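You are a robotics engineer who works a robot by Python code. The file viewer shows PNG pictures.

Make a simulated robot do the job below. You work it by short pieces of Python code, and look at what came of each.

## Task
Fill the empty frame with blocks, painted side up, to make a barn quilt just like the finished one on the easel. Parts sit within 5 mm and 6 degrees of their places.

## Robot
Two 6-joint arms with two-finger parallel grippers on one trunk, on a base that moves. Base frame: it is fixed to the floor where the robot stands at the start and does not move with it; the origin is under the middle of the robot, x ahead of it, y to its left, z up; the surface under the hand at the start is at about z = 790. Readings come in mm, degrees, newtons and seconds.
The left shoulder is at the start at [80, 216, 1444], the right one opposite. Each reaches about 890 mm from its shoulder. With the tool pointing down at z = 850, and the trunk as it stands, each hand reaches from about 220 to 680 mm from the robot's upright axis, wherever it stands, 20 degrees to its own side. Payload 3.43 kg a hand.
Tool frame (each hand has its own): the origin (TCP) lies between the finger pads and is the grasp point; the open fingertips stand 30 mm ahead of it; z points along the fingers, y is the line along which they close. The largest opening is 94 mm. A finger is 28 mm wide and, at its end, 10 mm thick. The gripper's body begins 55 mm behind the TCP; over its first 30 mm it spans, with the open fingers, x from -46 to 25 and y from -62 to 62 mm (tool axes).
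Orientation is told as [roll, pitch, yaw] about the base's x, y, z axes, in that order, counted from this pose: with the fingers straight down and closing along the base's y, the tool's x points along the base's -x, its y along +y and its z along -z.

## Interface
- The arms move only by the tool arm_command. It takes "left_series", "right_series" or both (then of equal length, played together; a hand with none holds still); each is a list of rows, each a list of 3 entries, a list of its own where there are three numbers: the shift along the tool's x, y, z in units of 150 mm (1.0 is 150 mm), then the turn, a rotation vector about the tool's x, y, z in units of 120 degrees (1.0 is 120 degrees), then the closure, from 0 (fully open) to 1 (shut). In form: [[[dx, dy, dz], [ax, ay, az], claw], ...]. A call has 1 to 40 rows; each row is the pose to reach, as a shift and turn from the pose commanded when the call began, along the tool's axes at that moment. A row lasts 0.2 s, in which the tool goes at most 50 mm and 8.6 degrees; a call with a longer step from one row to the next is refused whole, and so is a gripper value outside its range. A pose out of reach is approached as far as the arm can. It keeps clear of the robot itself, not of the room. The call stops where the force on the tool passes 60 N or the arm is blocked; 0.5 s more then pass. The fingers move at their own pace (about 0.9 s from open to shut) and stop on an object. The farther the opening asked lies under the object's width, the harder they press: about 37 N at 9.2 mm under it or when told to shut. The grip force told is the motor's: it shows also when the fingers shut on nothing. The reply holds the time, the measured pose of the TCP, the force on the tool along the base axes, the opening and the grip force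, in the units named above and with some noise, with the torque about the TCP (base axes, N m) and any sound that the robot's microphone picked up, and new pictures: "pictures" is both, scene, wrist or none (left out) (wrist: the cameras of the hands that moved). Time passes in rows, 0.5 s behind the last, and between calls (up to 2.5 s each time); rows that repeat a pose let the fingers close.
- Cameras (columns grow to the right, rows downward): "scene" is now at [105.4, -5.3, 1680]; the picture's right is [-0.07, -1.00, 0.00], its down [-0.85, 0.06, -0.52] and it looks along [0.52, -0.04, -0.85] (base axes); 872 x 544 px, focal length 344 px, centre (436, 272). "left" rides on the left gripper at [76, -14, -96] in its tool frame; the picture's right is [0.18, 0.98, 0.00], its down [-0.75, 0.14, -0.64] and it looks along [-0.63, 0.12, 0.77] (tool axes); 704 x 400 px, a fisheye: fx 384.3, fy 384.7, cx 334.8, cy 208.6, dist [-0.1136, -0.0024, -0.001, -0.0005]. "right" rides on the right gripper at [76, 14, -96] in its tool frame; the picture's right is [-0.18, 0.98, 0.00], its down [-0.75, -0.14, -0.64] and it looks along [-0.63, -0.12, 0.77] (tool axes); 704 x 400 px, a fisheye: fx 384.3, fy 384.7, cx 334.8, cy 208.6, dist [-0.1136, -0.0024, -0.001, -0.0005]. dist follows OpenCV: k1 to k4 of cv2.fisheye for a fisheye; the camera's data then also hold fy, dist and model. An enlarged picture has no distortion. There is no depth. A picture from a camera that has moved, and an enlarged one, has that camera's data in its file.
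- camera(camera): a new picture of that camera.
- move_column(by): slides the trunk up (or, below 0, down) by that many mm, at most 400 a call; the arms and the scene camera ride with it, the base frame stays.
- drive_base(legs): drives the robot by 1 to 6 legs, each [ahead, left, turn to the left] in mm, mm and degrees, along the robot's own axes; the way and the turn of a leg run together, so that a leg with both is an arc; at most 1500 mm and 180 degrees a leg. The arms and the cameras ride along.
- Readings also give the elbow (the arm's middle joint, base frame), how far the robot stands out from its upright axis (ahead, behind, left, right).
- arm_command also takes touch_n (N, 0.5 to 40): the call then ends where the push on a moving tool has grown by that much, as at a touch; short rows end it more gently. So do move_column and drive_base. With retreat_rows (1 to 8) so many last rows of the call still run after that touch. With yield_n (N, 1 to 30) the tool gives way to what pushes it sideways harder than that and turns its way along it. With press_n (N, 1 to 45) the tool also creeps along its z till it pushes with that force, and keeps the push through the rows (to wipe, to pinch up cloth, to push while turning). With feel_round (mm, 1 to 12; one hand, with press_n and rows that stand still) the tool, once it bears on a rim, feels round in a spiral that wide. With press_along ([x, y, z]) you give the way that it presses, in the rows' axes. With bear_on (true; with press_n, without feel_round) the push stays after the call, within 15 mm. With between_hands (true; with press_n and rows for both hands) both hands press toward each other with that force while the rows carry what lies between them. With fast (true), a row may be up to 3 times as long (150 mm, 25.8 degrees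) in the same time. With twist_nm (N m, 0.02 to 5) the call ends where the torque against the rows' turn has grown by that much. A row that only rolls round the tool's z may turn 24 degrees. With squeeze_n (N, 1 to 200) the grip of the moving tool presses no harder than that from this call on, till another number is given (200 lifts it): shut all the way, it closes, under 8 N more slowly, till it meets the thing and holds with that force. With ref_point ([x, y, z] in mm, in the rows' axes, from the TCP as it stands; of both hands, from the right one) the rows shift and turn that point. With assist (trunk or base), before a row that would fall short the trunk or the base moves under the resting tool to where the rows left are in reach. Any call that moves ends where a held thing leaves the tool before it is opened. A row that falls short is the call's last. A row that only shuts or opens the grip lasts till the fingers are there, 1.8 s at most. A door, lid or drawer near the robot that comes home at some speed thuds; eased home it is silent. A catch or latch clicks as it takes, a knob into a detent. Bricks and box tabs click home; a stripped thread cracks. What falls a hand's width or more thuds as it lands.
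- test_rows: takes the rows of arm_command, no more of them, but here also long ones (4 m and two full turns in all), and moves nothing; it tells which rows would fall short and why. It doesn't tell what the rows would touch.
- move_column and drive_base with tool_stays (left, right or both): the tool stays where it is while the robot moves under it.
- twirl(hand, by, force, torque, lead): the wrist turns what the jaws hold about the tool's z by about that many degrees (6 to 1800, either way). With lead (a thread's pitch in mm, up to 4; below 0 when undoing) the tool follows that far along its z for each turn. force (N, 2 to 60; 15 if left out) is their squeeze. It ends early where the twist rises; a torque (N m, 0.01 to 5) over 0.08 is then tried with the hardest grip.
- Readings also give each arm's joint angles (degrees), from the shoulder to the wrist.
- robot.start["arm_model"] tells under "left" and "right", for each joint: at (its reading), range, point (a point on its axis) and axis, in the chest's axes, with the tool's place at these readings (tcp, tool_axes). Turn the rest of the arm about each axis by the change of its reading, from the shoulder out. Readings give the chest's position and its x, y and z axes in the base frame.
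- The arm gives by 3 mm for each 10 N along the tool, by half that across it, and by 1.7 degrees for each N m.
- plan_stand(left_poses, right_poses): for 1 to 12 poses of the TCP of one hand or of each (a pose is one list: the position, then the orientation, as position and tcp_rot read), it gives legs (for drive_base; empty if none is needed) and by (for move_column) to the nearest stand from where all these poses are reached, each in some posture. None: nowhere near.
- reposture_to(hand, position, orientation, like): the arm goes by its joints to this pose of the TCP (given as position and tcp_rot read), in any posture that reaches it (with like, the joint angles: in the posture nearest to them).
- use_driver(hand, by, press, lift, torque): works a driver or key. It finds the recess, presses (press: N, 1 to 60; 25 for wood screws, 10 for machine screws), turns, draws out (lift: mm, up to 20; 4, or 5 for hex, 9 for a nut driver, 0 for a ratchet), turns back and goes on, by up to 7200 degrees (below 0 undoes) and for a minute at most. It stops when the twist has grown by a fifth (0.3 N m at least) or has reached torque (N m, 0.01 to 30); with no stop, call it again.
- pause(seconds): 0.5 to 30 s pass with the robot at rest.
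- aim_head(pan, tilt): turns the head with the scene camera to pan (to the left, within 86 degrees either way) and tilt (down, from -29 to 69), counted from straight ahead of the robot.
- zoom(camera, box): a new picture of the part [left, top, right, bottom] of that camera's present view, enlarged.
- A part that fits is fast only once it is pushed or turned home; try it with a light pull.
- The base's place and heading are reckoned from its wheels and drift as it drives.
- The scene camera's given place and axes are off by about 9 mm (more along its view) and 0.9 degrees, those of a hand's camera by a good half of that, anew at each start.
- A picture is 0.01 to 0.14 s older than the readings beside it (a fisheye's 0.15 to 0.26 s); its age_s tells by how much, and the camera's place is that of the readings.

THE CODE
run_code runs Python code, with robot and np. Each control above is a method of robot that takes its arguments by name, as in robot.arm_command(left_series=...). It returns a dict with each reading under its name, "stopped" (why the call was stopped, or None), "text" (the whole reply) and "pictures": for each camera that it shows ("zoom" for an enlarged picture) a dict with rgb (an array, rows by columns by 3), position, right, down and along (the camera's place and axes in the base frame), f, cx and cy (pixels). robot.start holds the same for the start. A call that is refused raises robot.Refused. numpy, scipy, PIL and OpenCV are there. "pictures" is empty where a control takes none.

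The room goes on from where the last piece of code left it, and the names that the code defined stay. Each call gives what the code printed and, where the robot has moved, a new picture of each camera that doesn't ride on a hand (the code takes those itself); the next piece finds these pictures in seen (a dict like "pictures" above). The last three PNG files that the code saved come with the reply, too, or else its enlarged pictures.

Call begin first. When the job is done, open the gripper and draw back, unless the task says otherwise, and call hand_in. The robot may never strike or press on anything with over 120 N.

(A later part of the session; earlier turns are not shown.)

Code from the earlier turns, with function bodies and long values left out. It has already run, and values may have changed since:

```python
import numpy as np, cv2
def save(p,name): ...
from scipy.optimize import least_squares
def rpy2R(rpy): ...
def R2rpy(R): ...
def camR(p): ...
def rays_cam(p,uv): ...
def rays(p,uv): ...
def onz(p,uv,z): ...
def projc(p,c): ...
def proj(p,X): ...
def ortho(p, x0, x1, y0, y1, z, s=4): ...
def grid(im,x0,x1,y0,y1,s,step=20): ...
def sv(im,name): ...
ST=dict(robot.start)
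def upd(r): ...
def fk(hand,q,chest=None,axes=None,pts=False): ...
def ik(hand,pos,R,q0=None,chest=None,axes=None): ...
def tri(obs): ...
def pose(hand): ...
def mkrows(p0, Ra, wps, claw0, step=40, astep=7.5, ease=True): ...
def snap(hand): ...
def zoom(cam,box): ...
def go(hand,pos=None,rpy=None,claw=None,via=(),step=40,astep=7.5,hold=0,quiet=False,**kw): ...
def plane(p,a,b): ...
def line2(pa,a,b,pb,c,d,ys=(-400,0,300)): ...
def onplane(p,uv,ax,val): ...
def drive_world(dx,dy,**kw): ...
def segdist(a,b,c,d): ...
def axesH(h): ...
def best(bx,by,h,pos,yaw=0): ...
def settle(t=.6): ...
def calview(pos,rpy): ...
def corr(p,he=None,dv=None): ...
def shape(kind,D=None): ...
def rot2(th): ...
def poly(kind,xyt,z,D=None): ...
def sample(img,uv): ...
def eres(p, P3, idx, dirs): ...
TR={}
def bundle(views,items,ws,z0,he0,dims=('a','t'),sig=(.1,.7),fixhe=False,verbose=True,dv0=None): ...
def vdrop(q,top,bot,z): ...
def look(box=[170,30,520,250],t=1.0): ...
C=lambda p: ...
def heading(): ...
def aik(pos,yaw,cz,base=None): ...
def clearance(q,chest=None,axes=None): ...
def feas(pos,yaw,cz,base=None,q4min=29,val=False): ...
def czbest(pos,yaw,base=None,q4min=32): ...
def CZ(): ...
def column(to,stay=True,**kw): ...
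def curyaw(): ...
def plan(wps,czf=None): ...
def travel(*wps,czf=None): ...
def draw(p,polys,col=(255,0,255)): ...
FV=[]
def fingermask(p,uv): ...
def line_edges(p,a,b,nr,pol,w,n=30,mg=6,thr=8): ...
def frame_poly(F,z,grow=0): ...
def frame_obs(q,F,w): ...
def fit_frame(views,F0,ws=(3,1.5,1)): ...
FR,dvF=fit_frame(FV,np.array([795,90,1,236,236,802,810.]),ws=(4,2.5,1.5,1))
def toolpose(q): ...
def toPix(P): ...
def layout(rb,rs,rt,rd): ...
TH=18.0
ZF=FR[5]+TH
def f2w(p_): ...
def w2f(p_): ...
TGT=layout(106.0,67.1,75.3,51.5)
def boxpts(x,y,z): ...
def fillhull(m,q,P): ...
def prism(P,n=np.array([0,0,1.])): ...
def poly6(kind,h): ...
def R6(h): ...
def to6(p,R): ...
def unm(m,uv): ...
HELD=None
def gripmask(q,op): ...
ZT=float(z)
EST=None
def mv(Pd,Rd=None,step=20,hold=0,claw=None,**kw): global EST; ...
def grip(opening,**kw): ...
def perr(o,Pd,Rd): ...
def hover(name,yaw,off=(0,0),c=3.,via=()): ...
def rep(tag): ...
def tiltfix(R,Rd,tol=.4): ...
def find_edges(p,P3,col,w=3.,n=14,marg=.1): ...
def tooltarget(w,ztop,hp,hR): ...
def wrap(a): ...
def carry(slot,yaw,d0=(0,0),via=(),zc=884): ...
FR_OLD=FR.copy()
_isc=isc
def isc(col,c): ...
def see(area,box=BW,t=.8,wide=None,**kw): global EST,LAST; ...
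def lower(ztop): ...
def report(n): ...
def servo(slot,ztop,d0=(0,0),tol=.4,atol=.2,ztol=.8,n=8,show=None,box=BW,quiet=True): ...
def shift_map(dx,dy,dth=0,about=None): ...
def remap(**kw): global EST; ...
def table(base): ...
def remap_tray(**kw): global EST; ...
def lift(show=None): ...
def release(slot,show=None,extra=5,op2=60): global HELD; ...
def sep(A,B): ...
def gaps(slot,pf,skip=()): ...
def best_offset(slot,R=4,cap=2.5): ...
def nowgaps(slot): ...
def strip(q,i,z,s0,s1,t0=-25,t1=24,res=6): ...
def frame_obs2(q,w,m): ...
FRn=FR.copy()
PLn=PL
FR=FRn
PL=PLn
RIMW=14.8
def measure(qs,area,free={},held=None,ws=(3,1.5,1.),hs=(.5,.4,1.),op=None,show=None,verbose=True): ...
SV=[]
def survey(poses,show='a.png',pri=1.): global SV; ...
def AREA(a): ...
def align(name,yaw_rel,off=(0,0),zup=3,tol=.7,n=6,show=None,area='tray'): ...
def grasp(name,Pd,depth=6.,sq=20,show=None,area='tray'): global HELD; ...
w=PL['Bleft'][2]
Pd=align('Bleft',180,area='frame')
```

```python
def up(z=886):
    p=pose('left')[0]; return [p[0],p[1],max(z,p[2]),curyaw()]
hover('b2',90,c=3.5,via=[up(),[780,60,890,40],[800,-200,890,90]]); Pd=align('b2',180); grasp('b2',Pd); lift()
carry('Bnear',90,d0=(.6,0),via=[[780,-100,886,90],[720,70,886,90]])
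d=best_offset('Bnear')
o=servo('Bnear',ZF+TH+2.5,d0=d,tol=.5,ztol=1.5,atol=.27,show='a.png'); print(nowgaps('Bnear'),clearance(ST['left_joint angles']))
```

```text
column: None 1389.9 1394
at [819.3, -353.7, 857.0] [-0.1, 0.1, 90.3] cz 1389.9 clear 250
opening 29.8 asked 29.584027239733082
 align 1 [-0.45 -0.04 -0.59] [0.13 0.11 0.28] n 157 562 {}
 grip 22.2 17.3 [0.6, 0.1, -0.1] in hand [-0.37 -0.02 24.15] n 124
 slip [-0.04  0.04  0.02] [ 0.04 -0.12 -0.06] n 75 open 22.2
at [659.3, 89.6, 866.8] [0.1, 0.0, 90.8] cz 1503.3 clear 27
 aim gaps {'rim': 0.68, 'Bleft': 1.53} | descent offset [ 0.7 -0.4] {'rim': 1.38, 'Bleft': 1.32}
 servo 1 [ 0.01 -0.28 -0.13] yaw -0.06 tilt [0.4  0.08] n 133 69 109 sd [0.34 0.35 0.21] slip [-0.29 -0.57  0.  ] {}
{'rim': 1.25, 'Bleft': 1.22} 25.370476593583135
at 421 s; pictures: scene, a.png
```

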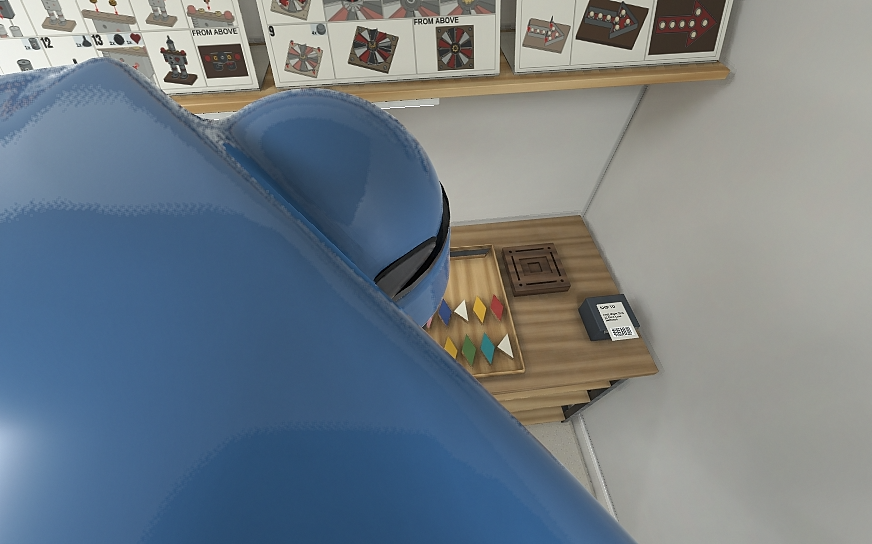

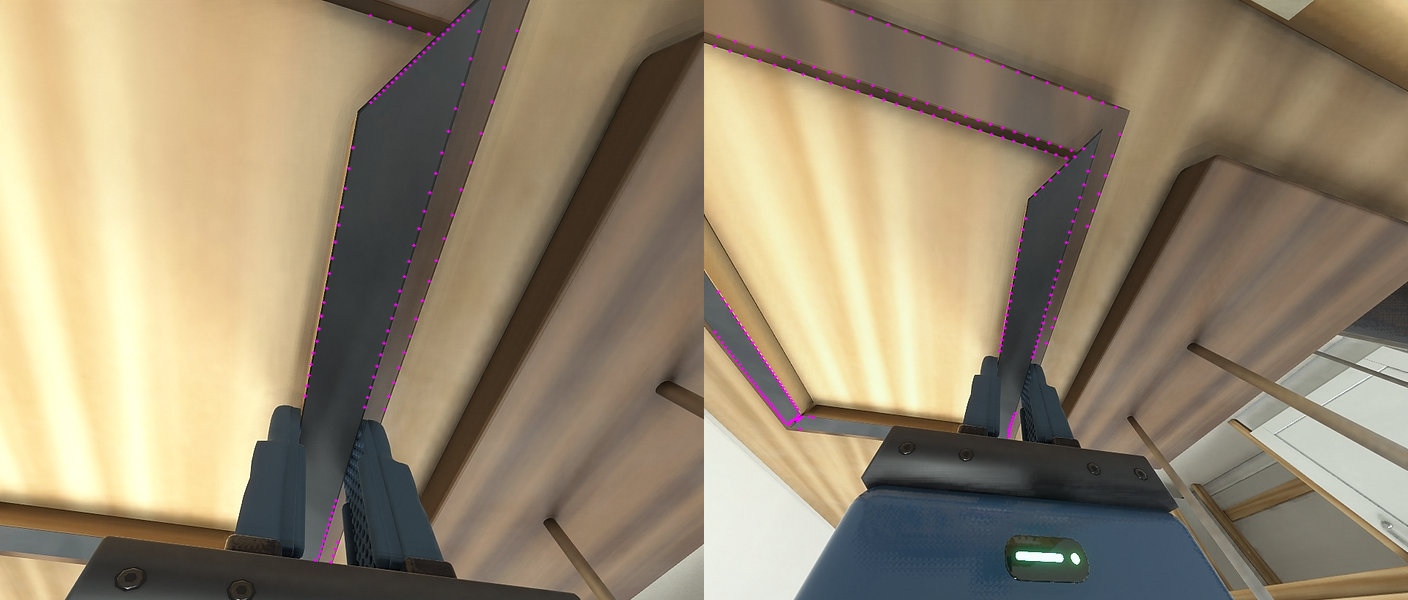

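```python
lower(ZF+1.6)
o=servo('Bnear',ZF+1.2,d0=(.1,0),tol=.4,atol=.27,ztol=1.); print(nowgaps('Bnear'),clearance(ST['left_joint angles']))
release('Bnear',show='a.png',op2=50)
grip(90); survey([[750,90,895,90],[770,90,895,0],[770,100,895,-90]],show='b.png')
```

```text
servo 1 [ 0.05 -0.23 -0.1 ] yaw -0.06 tilt [0.41 0.05] n 127 57 81 sd [0.33 0.35 0.2 ] slip [ 0.05 -0.43  0.01] {'Bleft': 0.22}
{'rim': 0.61, 'Bleft': 1.43} 17.93317760804699
 open 27.6 []
 meas dv [ 0.09 -0.05  0.07  0.09  0.43 -0.5 ] sd [0.29 0.3  0.13] n 366 148 med 0.10  
Bnear vs aim [0.41 0.18] 0.02 deg | vs nominal 0.7 mm n 238 sd [0.18 0.17 0.05] rms 0.12
at [749.5, 89.9, 897.0] [-0.1, 0.1, 90.4] cz 1506.9 clear 90
 meas dv [-0.01 -0.06  0.09  0.13  0.73 -0.36] sd [0.42 0.34 0.14] n 497 300 med 0.07  
at [767.4, 91.1, 895.3] [-0.1, -0.2, -0.3] cz 1498.4 clear 103
 meas dv [-0.03 -0.01  0.01 -0.19  1.21 -1.22] sd [0.39 0.31 0.25] n 521 256 med 0.06  
at [771.3, 99.7, 894.1] [-0.2, 0.5, -89.9] cz 1492.3 clear 103
 meas dv [-0.01  0.03  0.09  2.07  0.22  0.34] sd [0.36 0.28 0.21] n 549 247 med 0.06  
Bfar vs aim [ 0.26 -0.9 ] 0.04 deg | vs nominal 1.6 mm spread [0.17 0.83 0.1 ]
Bleft vs aim [-0.15  0.22] 0.25 deg | vs nominal 1.3 mm spread [0.01 0.48 0.24]
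Bnear vs aim [0.2  0.57] 0.16 deg | vs nominal 1.1 mm spread [0.26 0.83 0.18]
at 443 s; pictures: scene, a.png, b.png
```

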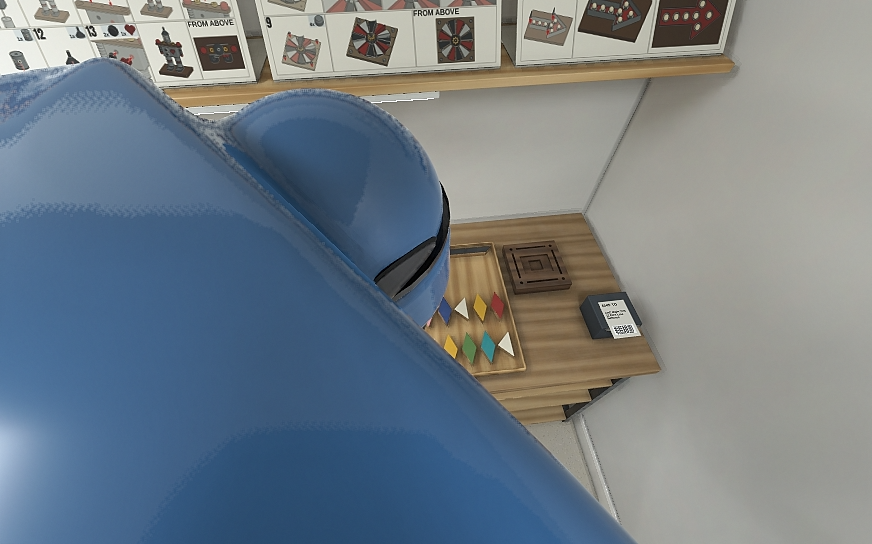

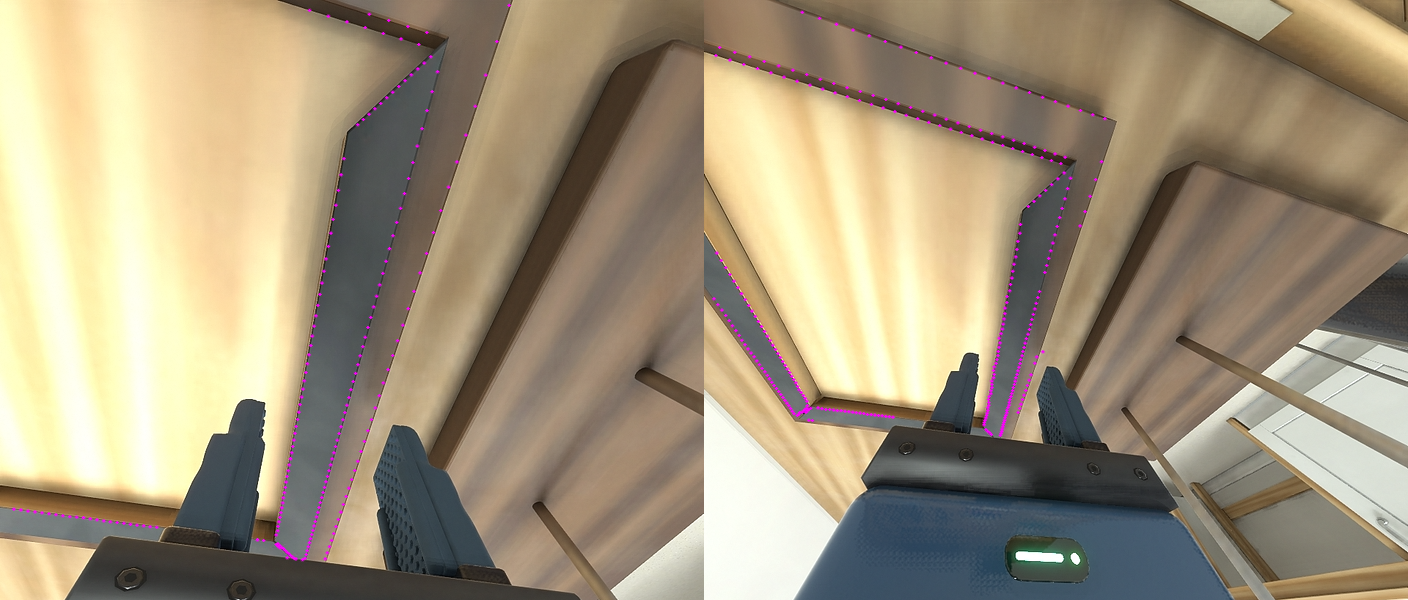

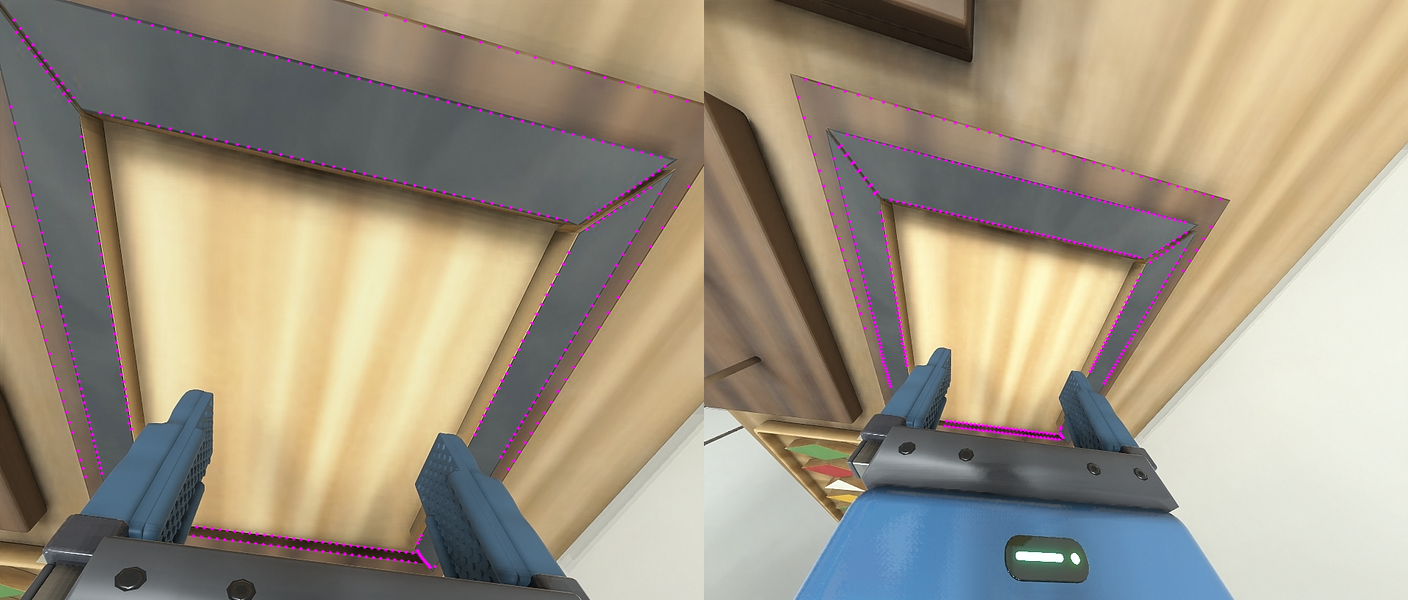

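```python
hover('b3',90,c=2.5,via=[[780,0,890,0],[820,-250,890,90]]); Pd=align('b3',0,show='b.png'); grasp('b3',Pd); lift()
carry('Bright',0,d0=(0,.5),via=[[810,-200,886,90],[790,-100,886,20]])
d=best_offset('Bright')
o=servo('Bright',ZF+TH+2.5,d0=d,tol=.35,ztol=1.5,atol=.27,show='a.png'); print(nowgaps('Bright'),clearance(ST['left_joint angles']))
```

```text
at [860.7, -354.6, 854.3] [0.1, -0.2, 90.5] cz 1314.6 clear 239
opening 27.1 asked 27.584027239733082
 align 1 [ 0.09 -0.66  0.28] [-0.17 -0.09  0.09] n 146 347 {}
 grip 22.3 17.9 [-0.5, -0.1, 0.4] in hand [ 0.33 -0.01 24.39] n 121
 slip [ 0.02 -0.01  0.  ] [-0.01  0.16 -0.01] n 71 open 22.3
at [766.6, -14.4, 867.9] [0.0, 0.2, 1.1] cz 1497.9 clear 109
 aim gaps {'rim': 0.68, 'Bfar': 1.31, 'Bnear': 1.75} | descent offset [-0.3  0.5] {'rim': 1.18, 'Bfar': 1.17, 'Bnear': 1.18}
 servo 3 [ 0.29 -0.17 -0.02] yaw -0.08 tilt [-0.45  0.19] n 130 283 77 sd [0.36 0.35 0.23] slip [-0.12 -0.04  0.  ] {}
{'rim': 1.19, 'Bfar': 1.14, 'Bnear': 0.98} 106.9777576154037
at 478 s; pictures: scene, b.png, a.png
```

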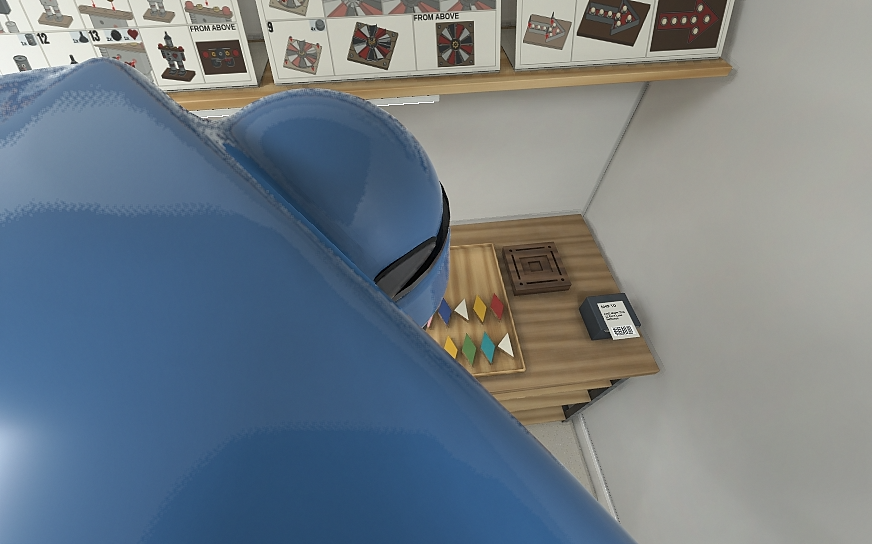

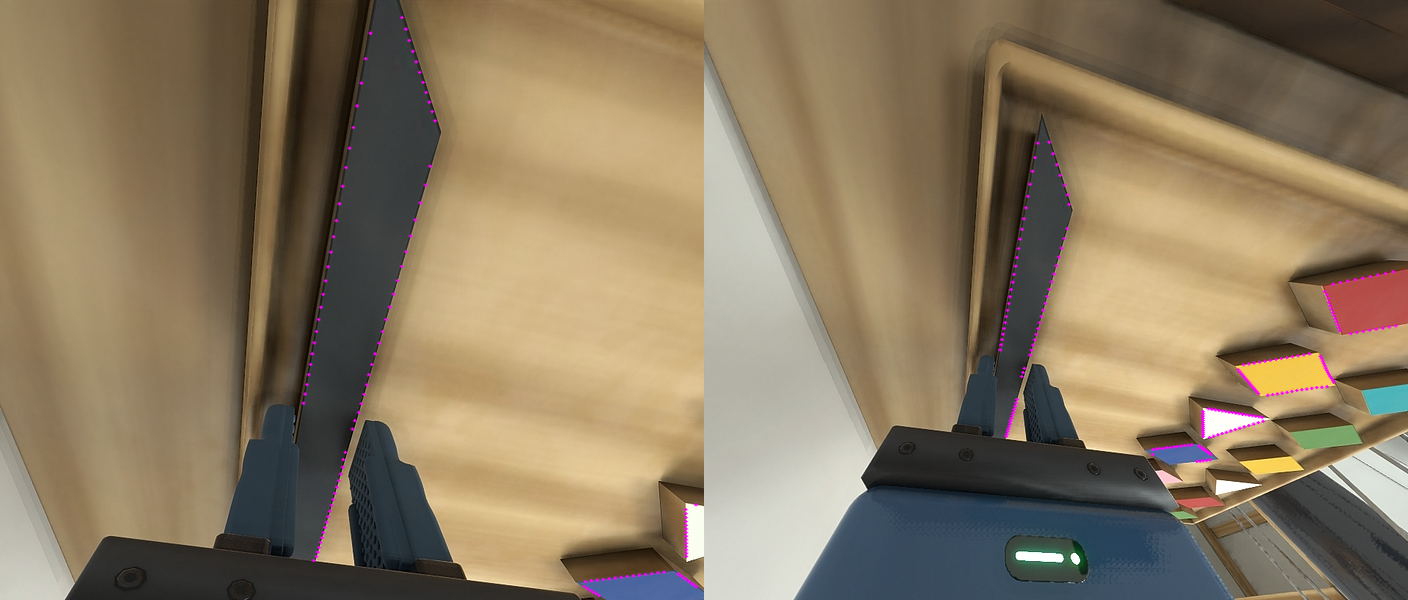

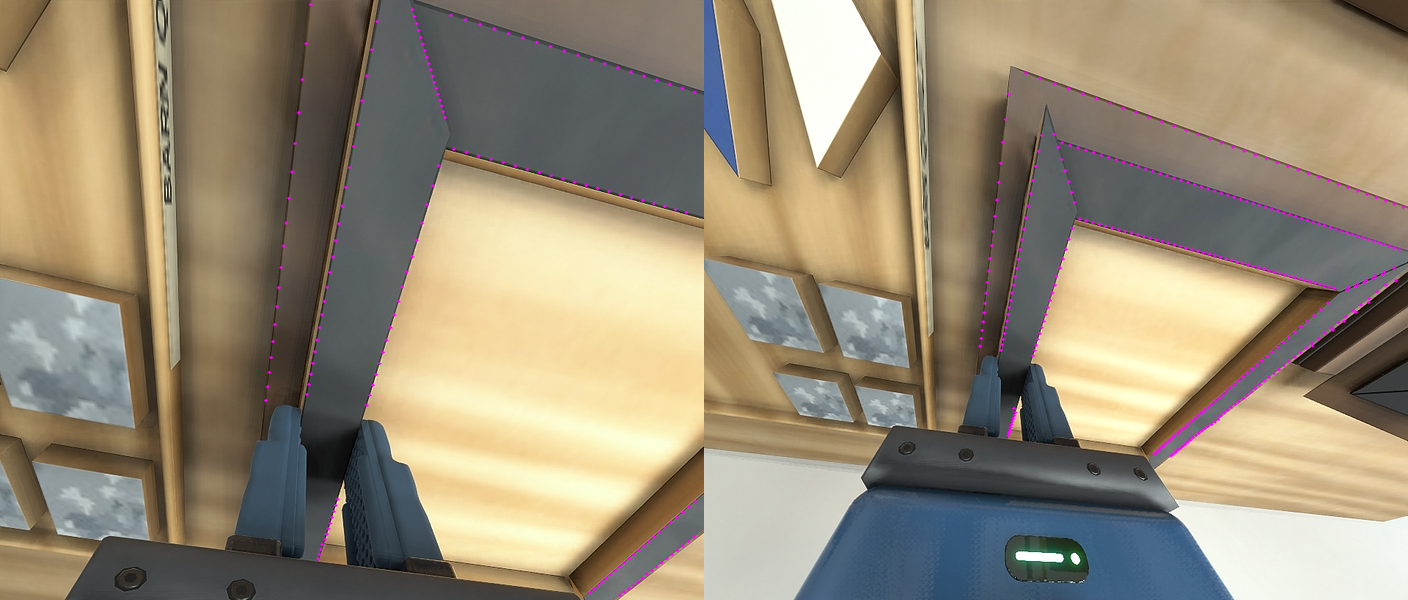

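```python
def lowerc(ztop,slot):
    h0=LAST['h']; r=upd(robot.move_column(by=float(ztop-h0[2]),touch_n=4))
    if r['stopped']: print(r['text']); raise RuntimeError('touched while lowering')
    o=see('frame',held=HELD,verbose=False,hs=(.12,.3)); print(' lowered',o['h']-h0,'above floor %.1f'%(o['h'][2]-ZF),nowgaps(slot),'F',ST['left_force'])
lowerc(ZF+12,'Bright'); lowerc(ZF+3,'Bright')
```

```text
lowered [ 0.7  -0.39 -8.28  0.06 -0.04 -0.03] above floor 12.2 {'rim': 0.84, 'Bfar': 0.98, 'Bnear': 1.72} F [0.1, 0.6, -0.5]
 lowered [-0.54  0.1  -9.38 -0.05 -0.1   0.05] above floor 2.9 {'rim': 0.85, 'Bfar': 1.21, 'Bnear': 1.33} F [0.6, 0.0, 0.0]
at 482 s; pictures: scene, 738_zoom.png, 741_zoom.png, 742_zoom.png
```

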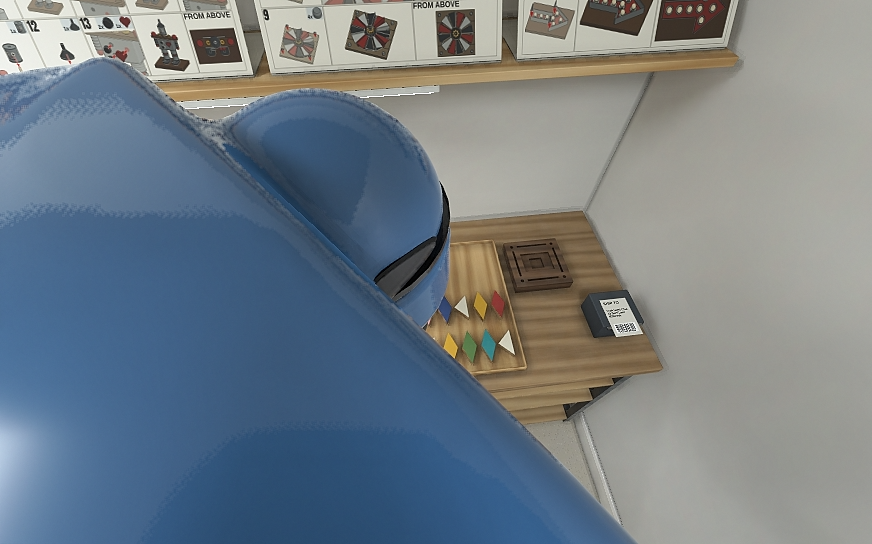

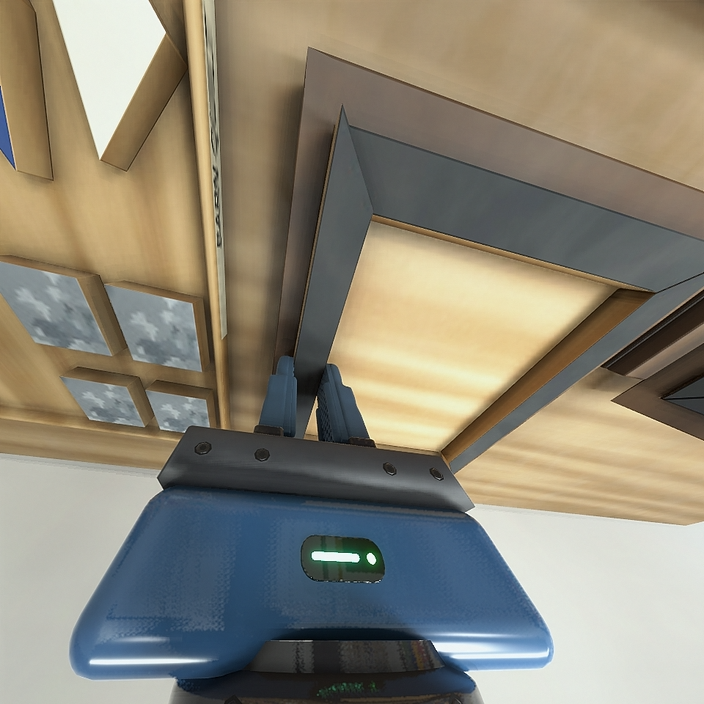

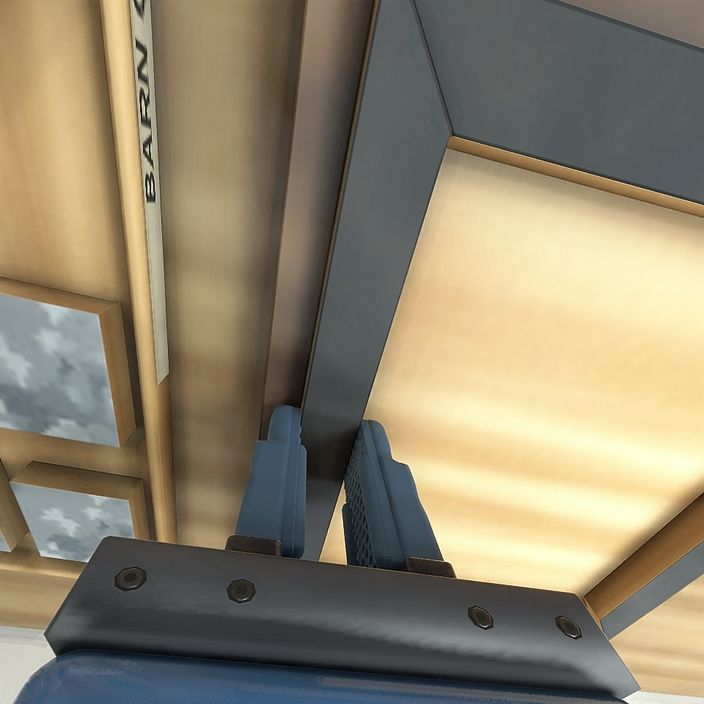

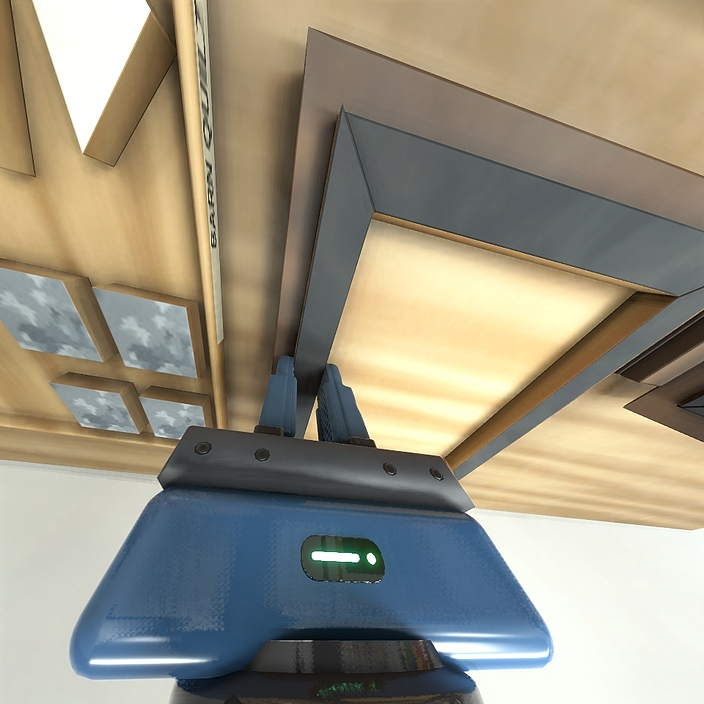

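```python
mv(EST[0]+[0,0,-2],step=2,touch_n=4); o=see('frame',held=HELD,verbose=False,hs=(.12,.3)); print(o['h'][2]-ZF,nowgaps('Bright'))
release('Bright',op2=50)
grip(90); survey([[770,80,900,0],[770,100,900,-90],[760,90,900,90],[750,90,900,170]],show='b.png')
def top(o=None,name='c.png',s=3):
    q=(o or LAST)['qs'][-1]; c=FR[:2]; im=ortho(q,c[0]-145,c[0]+145,c[1]-145,c[1]+145,ZF,s); sv(im,name); return im
for n in PL: print(n,gaps(n,w2f(PL[n][2])))
```

```text
0.7750578796163836 {'rim': 0.86, 'Bfar': 1.2, 'Bnear': 1.44}
 open 27.4 []
 meas dv [ 0.16 -0.    0.06  1.19 -1.03 -0.98] sd [0.16 0.22 0.12] n 615 89 med 0.09  
Bright vs aim [-0.51  0.03] 0.03 deg | vs nominal 1.2 mm n 240 sd [0.18 0.11 0.04] rms 0.15
at [769.7, 79.5, 900.0] [0.4, -0.5, 0.0] cz 1480.7 clear 83
 meas dv [-0.03 -0.08  0.08  0.03 -0.04  0.42] sd [0.43 0.33 0.27] n 671 133 med 0.08  
at [772.6, 102.6, 899.9] [-0.1, -0.3, -90.2] cz 1480.1 clear 92
 meas dv [-0.09 -0.07  0.08 -1.41 -0.09 -1.07] sd [0.43 0.31 0.22] n 737 128 med 0.08  
at [759.8, 90.5, 900.5] [0.2, 0.0, 90.0] cz 1480.1 clear 77
 meas dv [ 0.03 -0.06  0.02 -0.11 -0.5  -0.58] sd [0.42 0.31 0.25] n 716 157 med 0.09  
at [748.8, 89.8, 899.5] [-0.2, 0.1, 170.1] cz 1480.1 clear 69
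 meas dv [ 0.04 -0.    0.02  0.41 -0.37  0.02] sd [0.44 0.33 0.29] n 649 147 med 0.08  
Bfar vs aim [ 0.43 -1.03] 0.12 deg | vs nominal 1.8 mm spread [0.55 0.67 0.17]
Bleft vs aim [-0.25  0.21] 0.26 deg | vs nominal 1.3 mm spread [0.57 0.57 0.43]
Bnear vs aim [0.11 0.28] 0.18 deg | vs nominal 1.0 mm spread [0.8  0.65 0.17]
Bright vs aim [-1.03 -0.38] 0.08 deg | vs nominal 1.8 mm spread [0.92 1.32 0.05]
Bfar {'rim': 0.01, 'Bleft': 3.23, 'Bright': 2.34}
Bleft {'rim': -0.05, 'Bfar': 3.23, 'Bnear': 1.29}
Bnear {'rim': 0.43, 'Bleft': 1.29, 'Bright': 1.22}
Bright {'rim': 0.14, 'Bfar': 2.34, 'Bnear': 1.22}
at 505 s; pictures: scene, b.png
```

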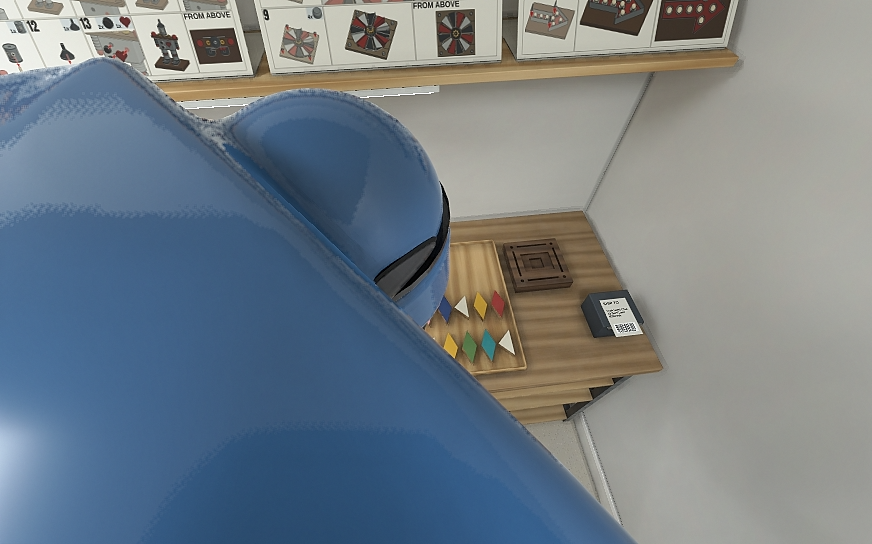

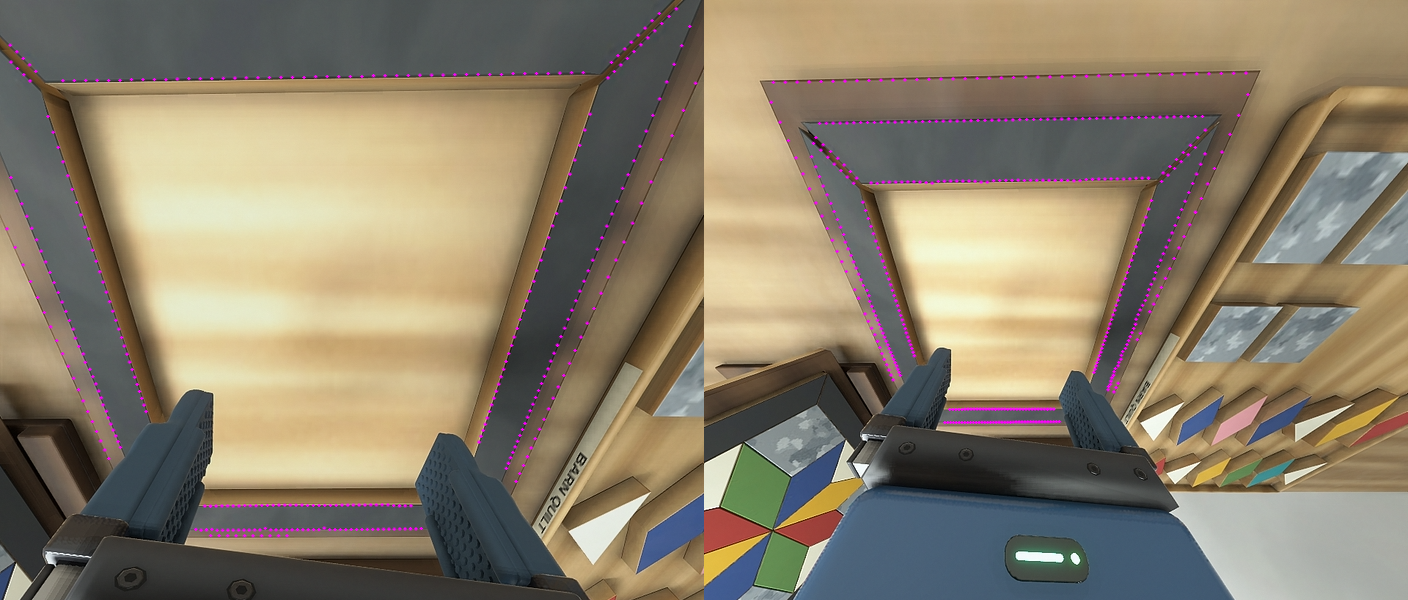

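```python
def put(slot,yaw,via=(),aim=(0,0),tol=.4,stop=False,R=4):
    d=best_offset(slot,R=R); carry(slot,yaw,d0=d,via=via)
    gmin=min(list(gaps(slot,TGT[slot][2]+np.r_[d,0]).values())+[3])
    o=servo(slot,ZF+TH+2.5,d0=d,tol=max(.35,gmin-1.1),ztol=1.5,atol=.35,show='a.png'); g=nowgaps(slot); print(' gaps before descent',g)
    if min(list(g.values())+[9])<.6: raise RuntimeError('too tight')
    if stop: return
    finish(slot,aim,tol)
def finish(slot,aim=(0,0),tol=.4,rel=True):
    zt=ZF+(30-HELD['p'][2])+1.4
    lower(zt+.5)
    o=servo(slot,zt,d0=aim,tol=tol,atol=.35,ztol=.8,show='a.png'); print(' gaps',nowgaps(slot),'F',ST['left_force'])
    if rel: release(slot,show='b.png',op2=85)
def fetch(name,yaw,c=2.5,via=(),off=(0,0),depth=5.,sq=20,tol=.7):
    hover(name,yaw,off=off,c=c,via=via); Pd=align(name,yaw-round(TR[name][2][2]/90)*90,off=off,tol=tol); grasp(name,Pd,depth=depth,sq=sq); lift(show='c.png')
fetch('s0',-90,c=3,via=[[760,40,895,60],[760,-100,890,-90]])
put('SFR',0,via=[[790,-40,886,-30]])
```

```text
at [762.6, -129.0, 857.1] [0.3, -0.2, -90.0] cz 1504.6 clear 156
opening 60.4 asked 60.07072713381894
 align 2 [-0.61  0.06  0.2 ] [ 0.07  0.27 -0.27] n 103 386 {}
 grip 53.6 17.7 [0.1, 0.5, -0.8] in hand [-0.04  3.67 24.55] n 63
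 slip [-0.29  0.38  0.03] [ 0.05  0.17 -0.79] n 37 open 53.6
 aim gaps {'Bfar': 1.09, 'Bright': 0.82} | descent offset [-1.5  1.7] {'Bfar': 2.58, 'Bright': 2.52}
at [831.3, 22.4, 867.4] [0.2, -0.4, -0.1] cz 1396.8 clear 94
 servo 1 [-0.28 -0.65  0.44] yaw 0.01 tilt [-0.17 -0.12] n 80 373 55 sd [0.2 0.2 0.2] slip [ 0.24 -4.04 -0.02] {}
 gaps before descent {'Bfar': 2.28, 'Bright': 3.16}
 servo 2 [0.04 0.2  0.18] yaw 0.03 tilt [-0.2  -0.14] n 80 351 51 sd [0.18 0.18 0.22] slip [ 0.25 -4.27 -0.02] {}
 gaps {'Bfar': 1.11, 'Bright': 0.61} F [1.2, -1.3, -0.2]
 open 59.5 []
 meas dv [ 0.03  0.    0.01 -0.48 -0.85 -0.48] sd [0.19 0.15 0.18] n 619 51 med 0.11  
SFR vs aim [-0.34 -0.16] -0.09 deg | vs nominal 1.7 mm n 108 sd [0.09 0.08 0.2 ] rms 0.11
at 545 s; pictures: scene, c.png, a.png, b.png
```

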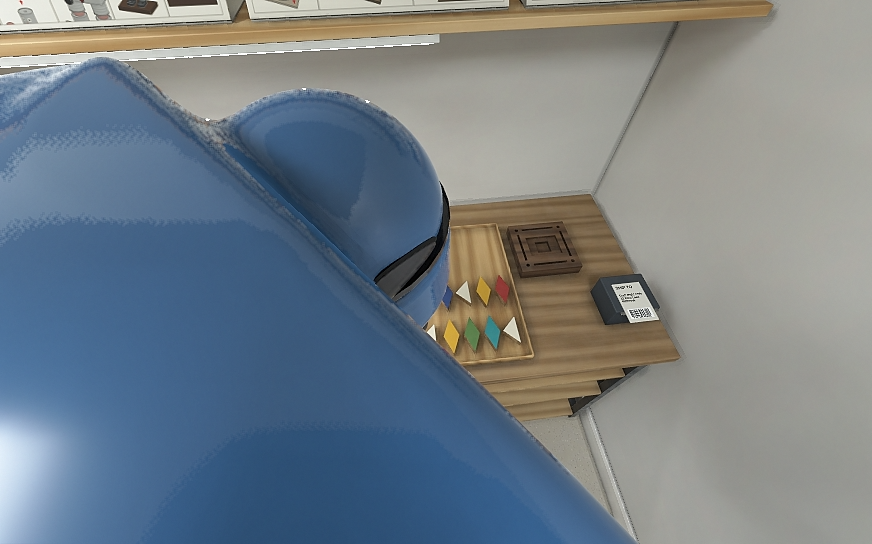

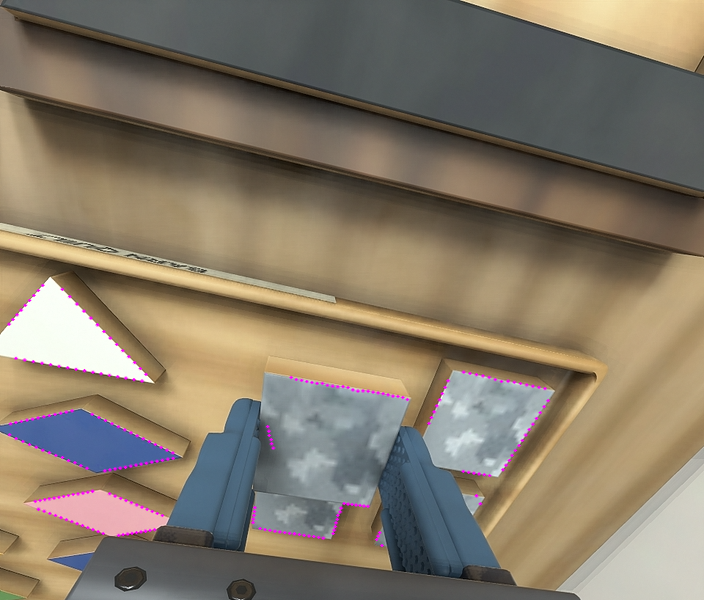

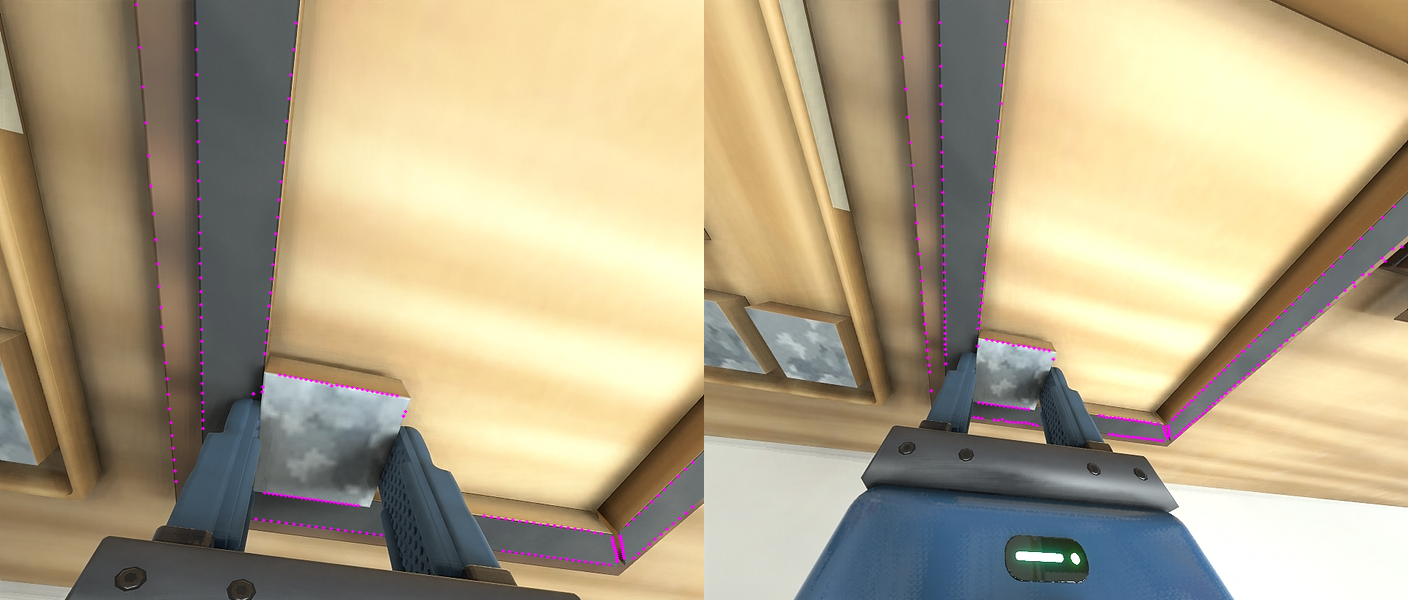

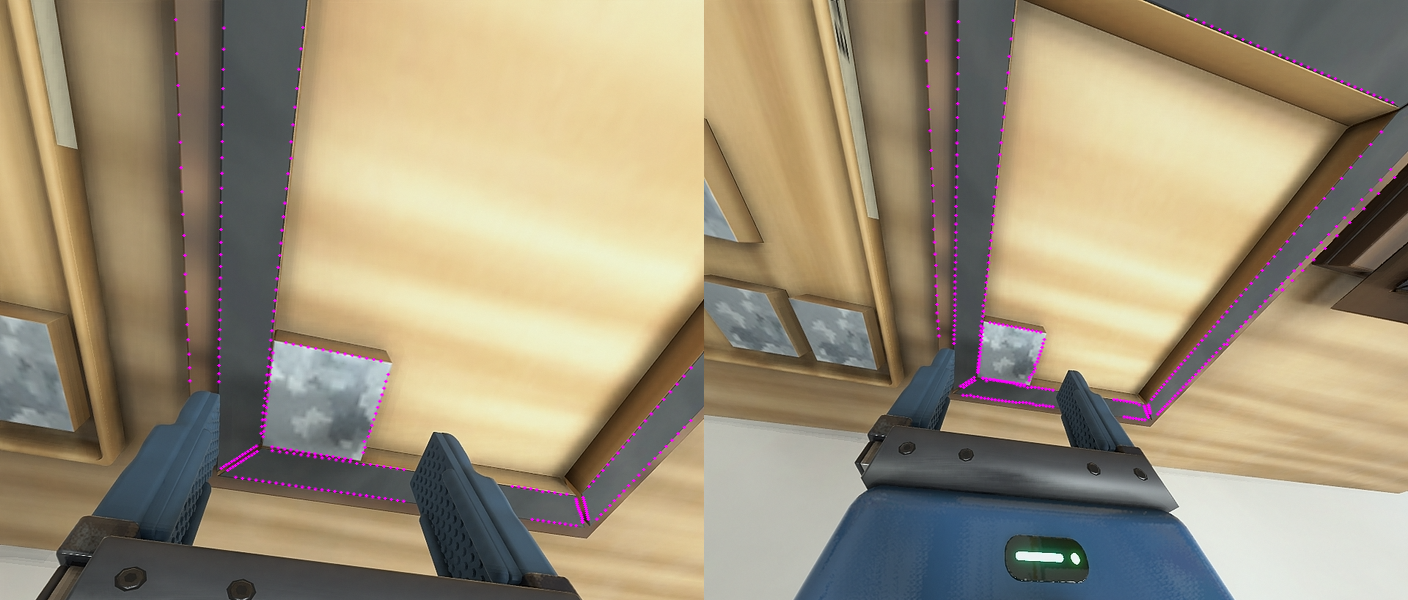

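```python
import inspect
def isc(col,c):
    r,g,b=[c[...,i].astype(float) for i in range(3)]
    if col=='dark': return (r+g+b<450)&(g-r>-6)&(g-r<15)&(abs(b-g)<13)
    if col=='tin': return (r+g+b>170)&(b>.98*r)&(b<1.3*r)
    return _isc(col,c)
def measure(qs,area,free={},held=None,ws=(3,1.5,1.),hs=(.5,.4,1.),op=None,show=None,verbose=True):
    if isinstance(qs,dict): qs=[qs]
    q0=qs[0]; qs=[dict(q,position=q0['position'],right=q0['right'],down=q0['down'],along=q0['along']) for q in qs]
    items,z=(TR,ZT) if area=='tray' else (PL,ZF)
    op=ST['left_opening'] if op is None else op
    P,R=toolpose(q0); fn=list(free)
    vis=[n for n in items if np.linalg.norm(items[n][2][:2]-P[:2])<240]
    h0=to6(P+R@held['p'],R@held['R']) if held else np.zeros(0)
    x=np.r_[np.zeros(6),h0,np.concatenate([items[n][2] for n in fn]) if fn else []]; x0=x.copy(); o=6+len(h0)
    sg=np.r_[[.08,.08,.12],[1.]*3,([2,2,hs[0],hs[1],hs[1],1.5] if held else []),np.concatenate([[free[n],free[n],free[n]] for n in fn]) if fn else []]
    mgs=[gripmask(q,op) for q in qs]; K=np.ones((5,5),np.uint8)
    def ip(x,n): return x[o+3*fn.index(n):o+3*fn.index(n)+3] if n in fn else items[n][2]
    for w in ws:
        ob={}; hob=[]; fo=[]; dots=[]
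        for qi,mg in zip(qs,mgs):
            q=corr(qi,x[:6]); m=mg.copy(); dd=[]
            if held:
                HP=poly6(held['kind'],x[6:12]); e=find_edges(qi,HP,held['col'],min(w,2),n=24 if qi is qs[0] else 8)
                e=[a for a in e if unm(mg,[a[1]])[0]]
                if len(e)>5: hob.append((np.array([a for a,b in e]),rays_cam(qi,[b for a,b in e]))); dd+=[b for a,b in e]
                mh=np.zeros_like(m); fillhull(mh,qi,prism(HP)); m|=cv2.dilate(mh,K)
            mp=np.zeros_like(m)
            for n in vis:
                PP=poly(items[n][0],ip(x,n),z); e=find_edges(q,PP,items[n][1],w,n=14 if qi is qs[0] else 8); e=[a for a in e if unm(m,[a[1]])[0]]
                if len(e)>3: ob.setdefault(n,[]).append((np.array([a for a,b in e]),rays_cam(qi,[b for a,b in e]))); dd+=[b for a,b in e]
                fillhull(mp,q,prism(PP))
            if area=='frame':
                f_=frame_obs2(q,w,m|cv2.dilate(mp,K)); fo+=f_
                for a in f_: dd+=list(a[3])
            dots.append(dd)
        cat=lambda L:(np.concatenate([a for a,b in L]),np.concatenate([b for a,b in L]))
        obs=[(n,*cat(L)) for n,L in ob.items()]; hob=cat(hob) if hob else None
        outer=[np.ptp(a[0][:,0])>255 for a in fo]
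        bs=np.array([.15]*len(obs)+[.4 if u else .15 for u in outer]+([.15] if hob is not None else []))
        wt=[1]*len(obs)+[.4 if u else 1 for u in outer]+[1]
        def res(x,full=False):
            q=corr(q0,x[:6]); r=[eres(q,poly(items[n][0],ip(x,n),z),i,d) for n,i,d in obs]+[eres(q,PP,i,d) for PP,i,d,e in fo]
            if hob is not None: r.append(eres(q0,poly6(held['kind'],x[6:12]),hob[0],hob[1]))
            be=[0. if w>2 else np.sum(.7*np.tanh(a/.7))/(len(a)+4) for j,a in enumerate(r)]
            r=[a-b for a,b in zip(r,be)]
            return (r,np.array(be)) if full else r
        def f(x):
            r,be=res(x,True); r=np.concatenate([a*k for a,k in zip(r,wt)]+[np.zeros(1)])/.15; r=np.sign(r)*np.sqrt(2*np.log1p(r*r/2)) if w<2 else np.sign(r)*np.sqrt(2*(np.sqrt(1+r*r)-1))
            ex=[R[:,1]@(x[6:9]-P)/(.6 if held['kind']=='T' else .12)] if held else []
            return np.r_[.4*r,be/bs,(x-x0)/sg,ex]
        s=least_squares(f,x,max_nfev=20); x=s.x
    sd=np.sqrt(np.diag(np.linalg.inv(s.jac.T@s.jac))); q=corr(q0,x[:6]); Pw,Rw=toolpose(q); rr,be=res(x,True)
    out=dict(q=q,qs=[corr(a,x[:6]) for a in qs],P=Pw,R=Rw,dv=x[:6],sd=sd,items={n:ip(x,n).copy() for n in fn},isd={n:sd[o+3*i:o+3*i+3] for i,n in enumerate(fn)},cnt={n:len(i) for n,i,d in obs},nf=sum(len(a[1]) for a in fo),be=be)
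    out['rms']={n:round(float(np.median(abs(r))),2) for (n,*_),r in zip(obs,rr)}
    if fo: out['rms']['frame']=round(float(np.median(abs(np.concatenate(rr[len(obs):len(obs)+len(fo)])))),2)
    if held:
        out['hp']=R.T@(x[6:9]-P); out['hR']=R.T@R6(x[6:12]); out['h']=to6(Pw+Rw@out['hp'],Rw@out['hR']); out['nh']=0 if hob is None else len(hob[0]); out['hsd']=sd[6:12]
        if hob is not None: out['rms']['held']=round(float(np.median(abs(rr[-1]))),2)
    if verbose:
        bad={n:v for n,v in out['rms'].items() if v>.2}
        print(' meas dv',x[:6],'sd',sd[3:6],'n',sum(out['cnt'].values()),out['nf'],'med %.2f'%np.median(abs(np.concatenate(rr+[np.zeros(1)]))),('off:%s'%bad if bad else ''),('| held n %d hp %s sd %s'%(out['nh'],out['hp'],sd[6:9]) if held else ''))
    if show:
        ims=[]
        for qi,dd in zip(qs,dots):
            im=np.ascontiguousarray(qi['rgb']).copy()
            for u in dd: cv2.circle(im,(int(u[0]*16),int(u[1]*16)),16,(255,0,255),-1,cv2.LINE_AA,4)
            ims.append(im[:600])
        sv(np.hstack(ims),show)
    return out
_grasp=grasp
def grasp(name,Pd,**kw):
    _grasp(name,Pd,**kw)
    if HELD['kind']!='T': HELD['p'][1]=0
fetch('s1',-90,c=3,via=[up(),[790,-100,890,-60]])
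put('SFL',0,via=[[790,-40,886,-30],[810,110,886,0]])
```

```text
at [763.4, -197.9, 856.3] [0.1, 0.2, -89.8] cz 1506.4 clear 194
opening 59.7 asked 60.07072713381894
 align 2 [-0.56  0.23 -0.6 ] [ 0.36 -0.09  0.09] n 101 517 {}
 grip 53.0 17.7 [-0.1, -0.2, 0.3] in hand [ 0.69 -0.43 24.87] n 60
 slip [ 0.14 -0.05  0.11] [-0.18  0.26 -0.05] n 54 open 53.0
 aim gaps {'Bfar': 0.81, 'Bleft': 0.96} | descent offset [-1.7 -1.6] {'Bfar': 2.51, 'Bleft': 2.56}
at [832.2, 157.5, 867.1] [0.0, 0.4, 1.0] cz 1286.7 clear 29
 servo 1 [ 0.05  0.17 -0.32] yaw -0.18 tilt [0.23 0.07] n 48 377 48 sd [0.21 0.18 0.17] slip [-0.01  0.06 -0.01] {'Bright': 0.23}
 gaps before descent {'Bfar': 2.59, 'Bleft': 2.82}
 servo 4 [ 0.39 -0.28  0.15] yaw -0.17 tilt [0.24 0.01] n 67 365 40 sd [0.2  0.17 0.16] slip [-0.03  0.05 -0.02] {}
 gaps {'Bfar': 1.23, 'Bleft': 0.76} F [0.3, -0.3, -0.3]
 open 59.4 []
 meas dv [ 0.01 -0.01 -0.11  0.36  0.56 -1.09] sd [0.21 0.16 0.14] n 635 50 med 0.10 off:{'Bfar': 0.26} 
SFL vs aim [-0.54 -0.76] -0.04 deg | vs nominal 0.9 mm n 108 sd [0.08 0.07 0.19] rms 0.07
at 586 s; pictures: scene, c.png, a.png, b.png
```

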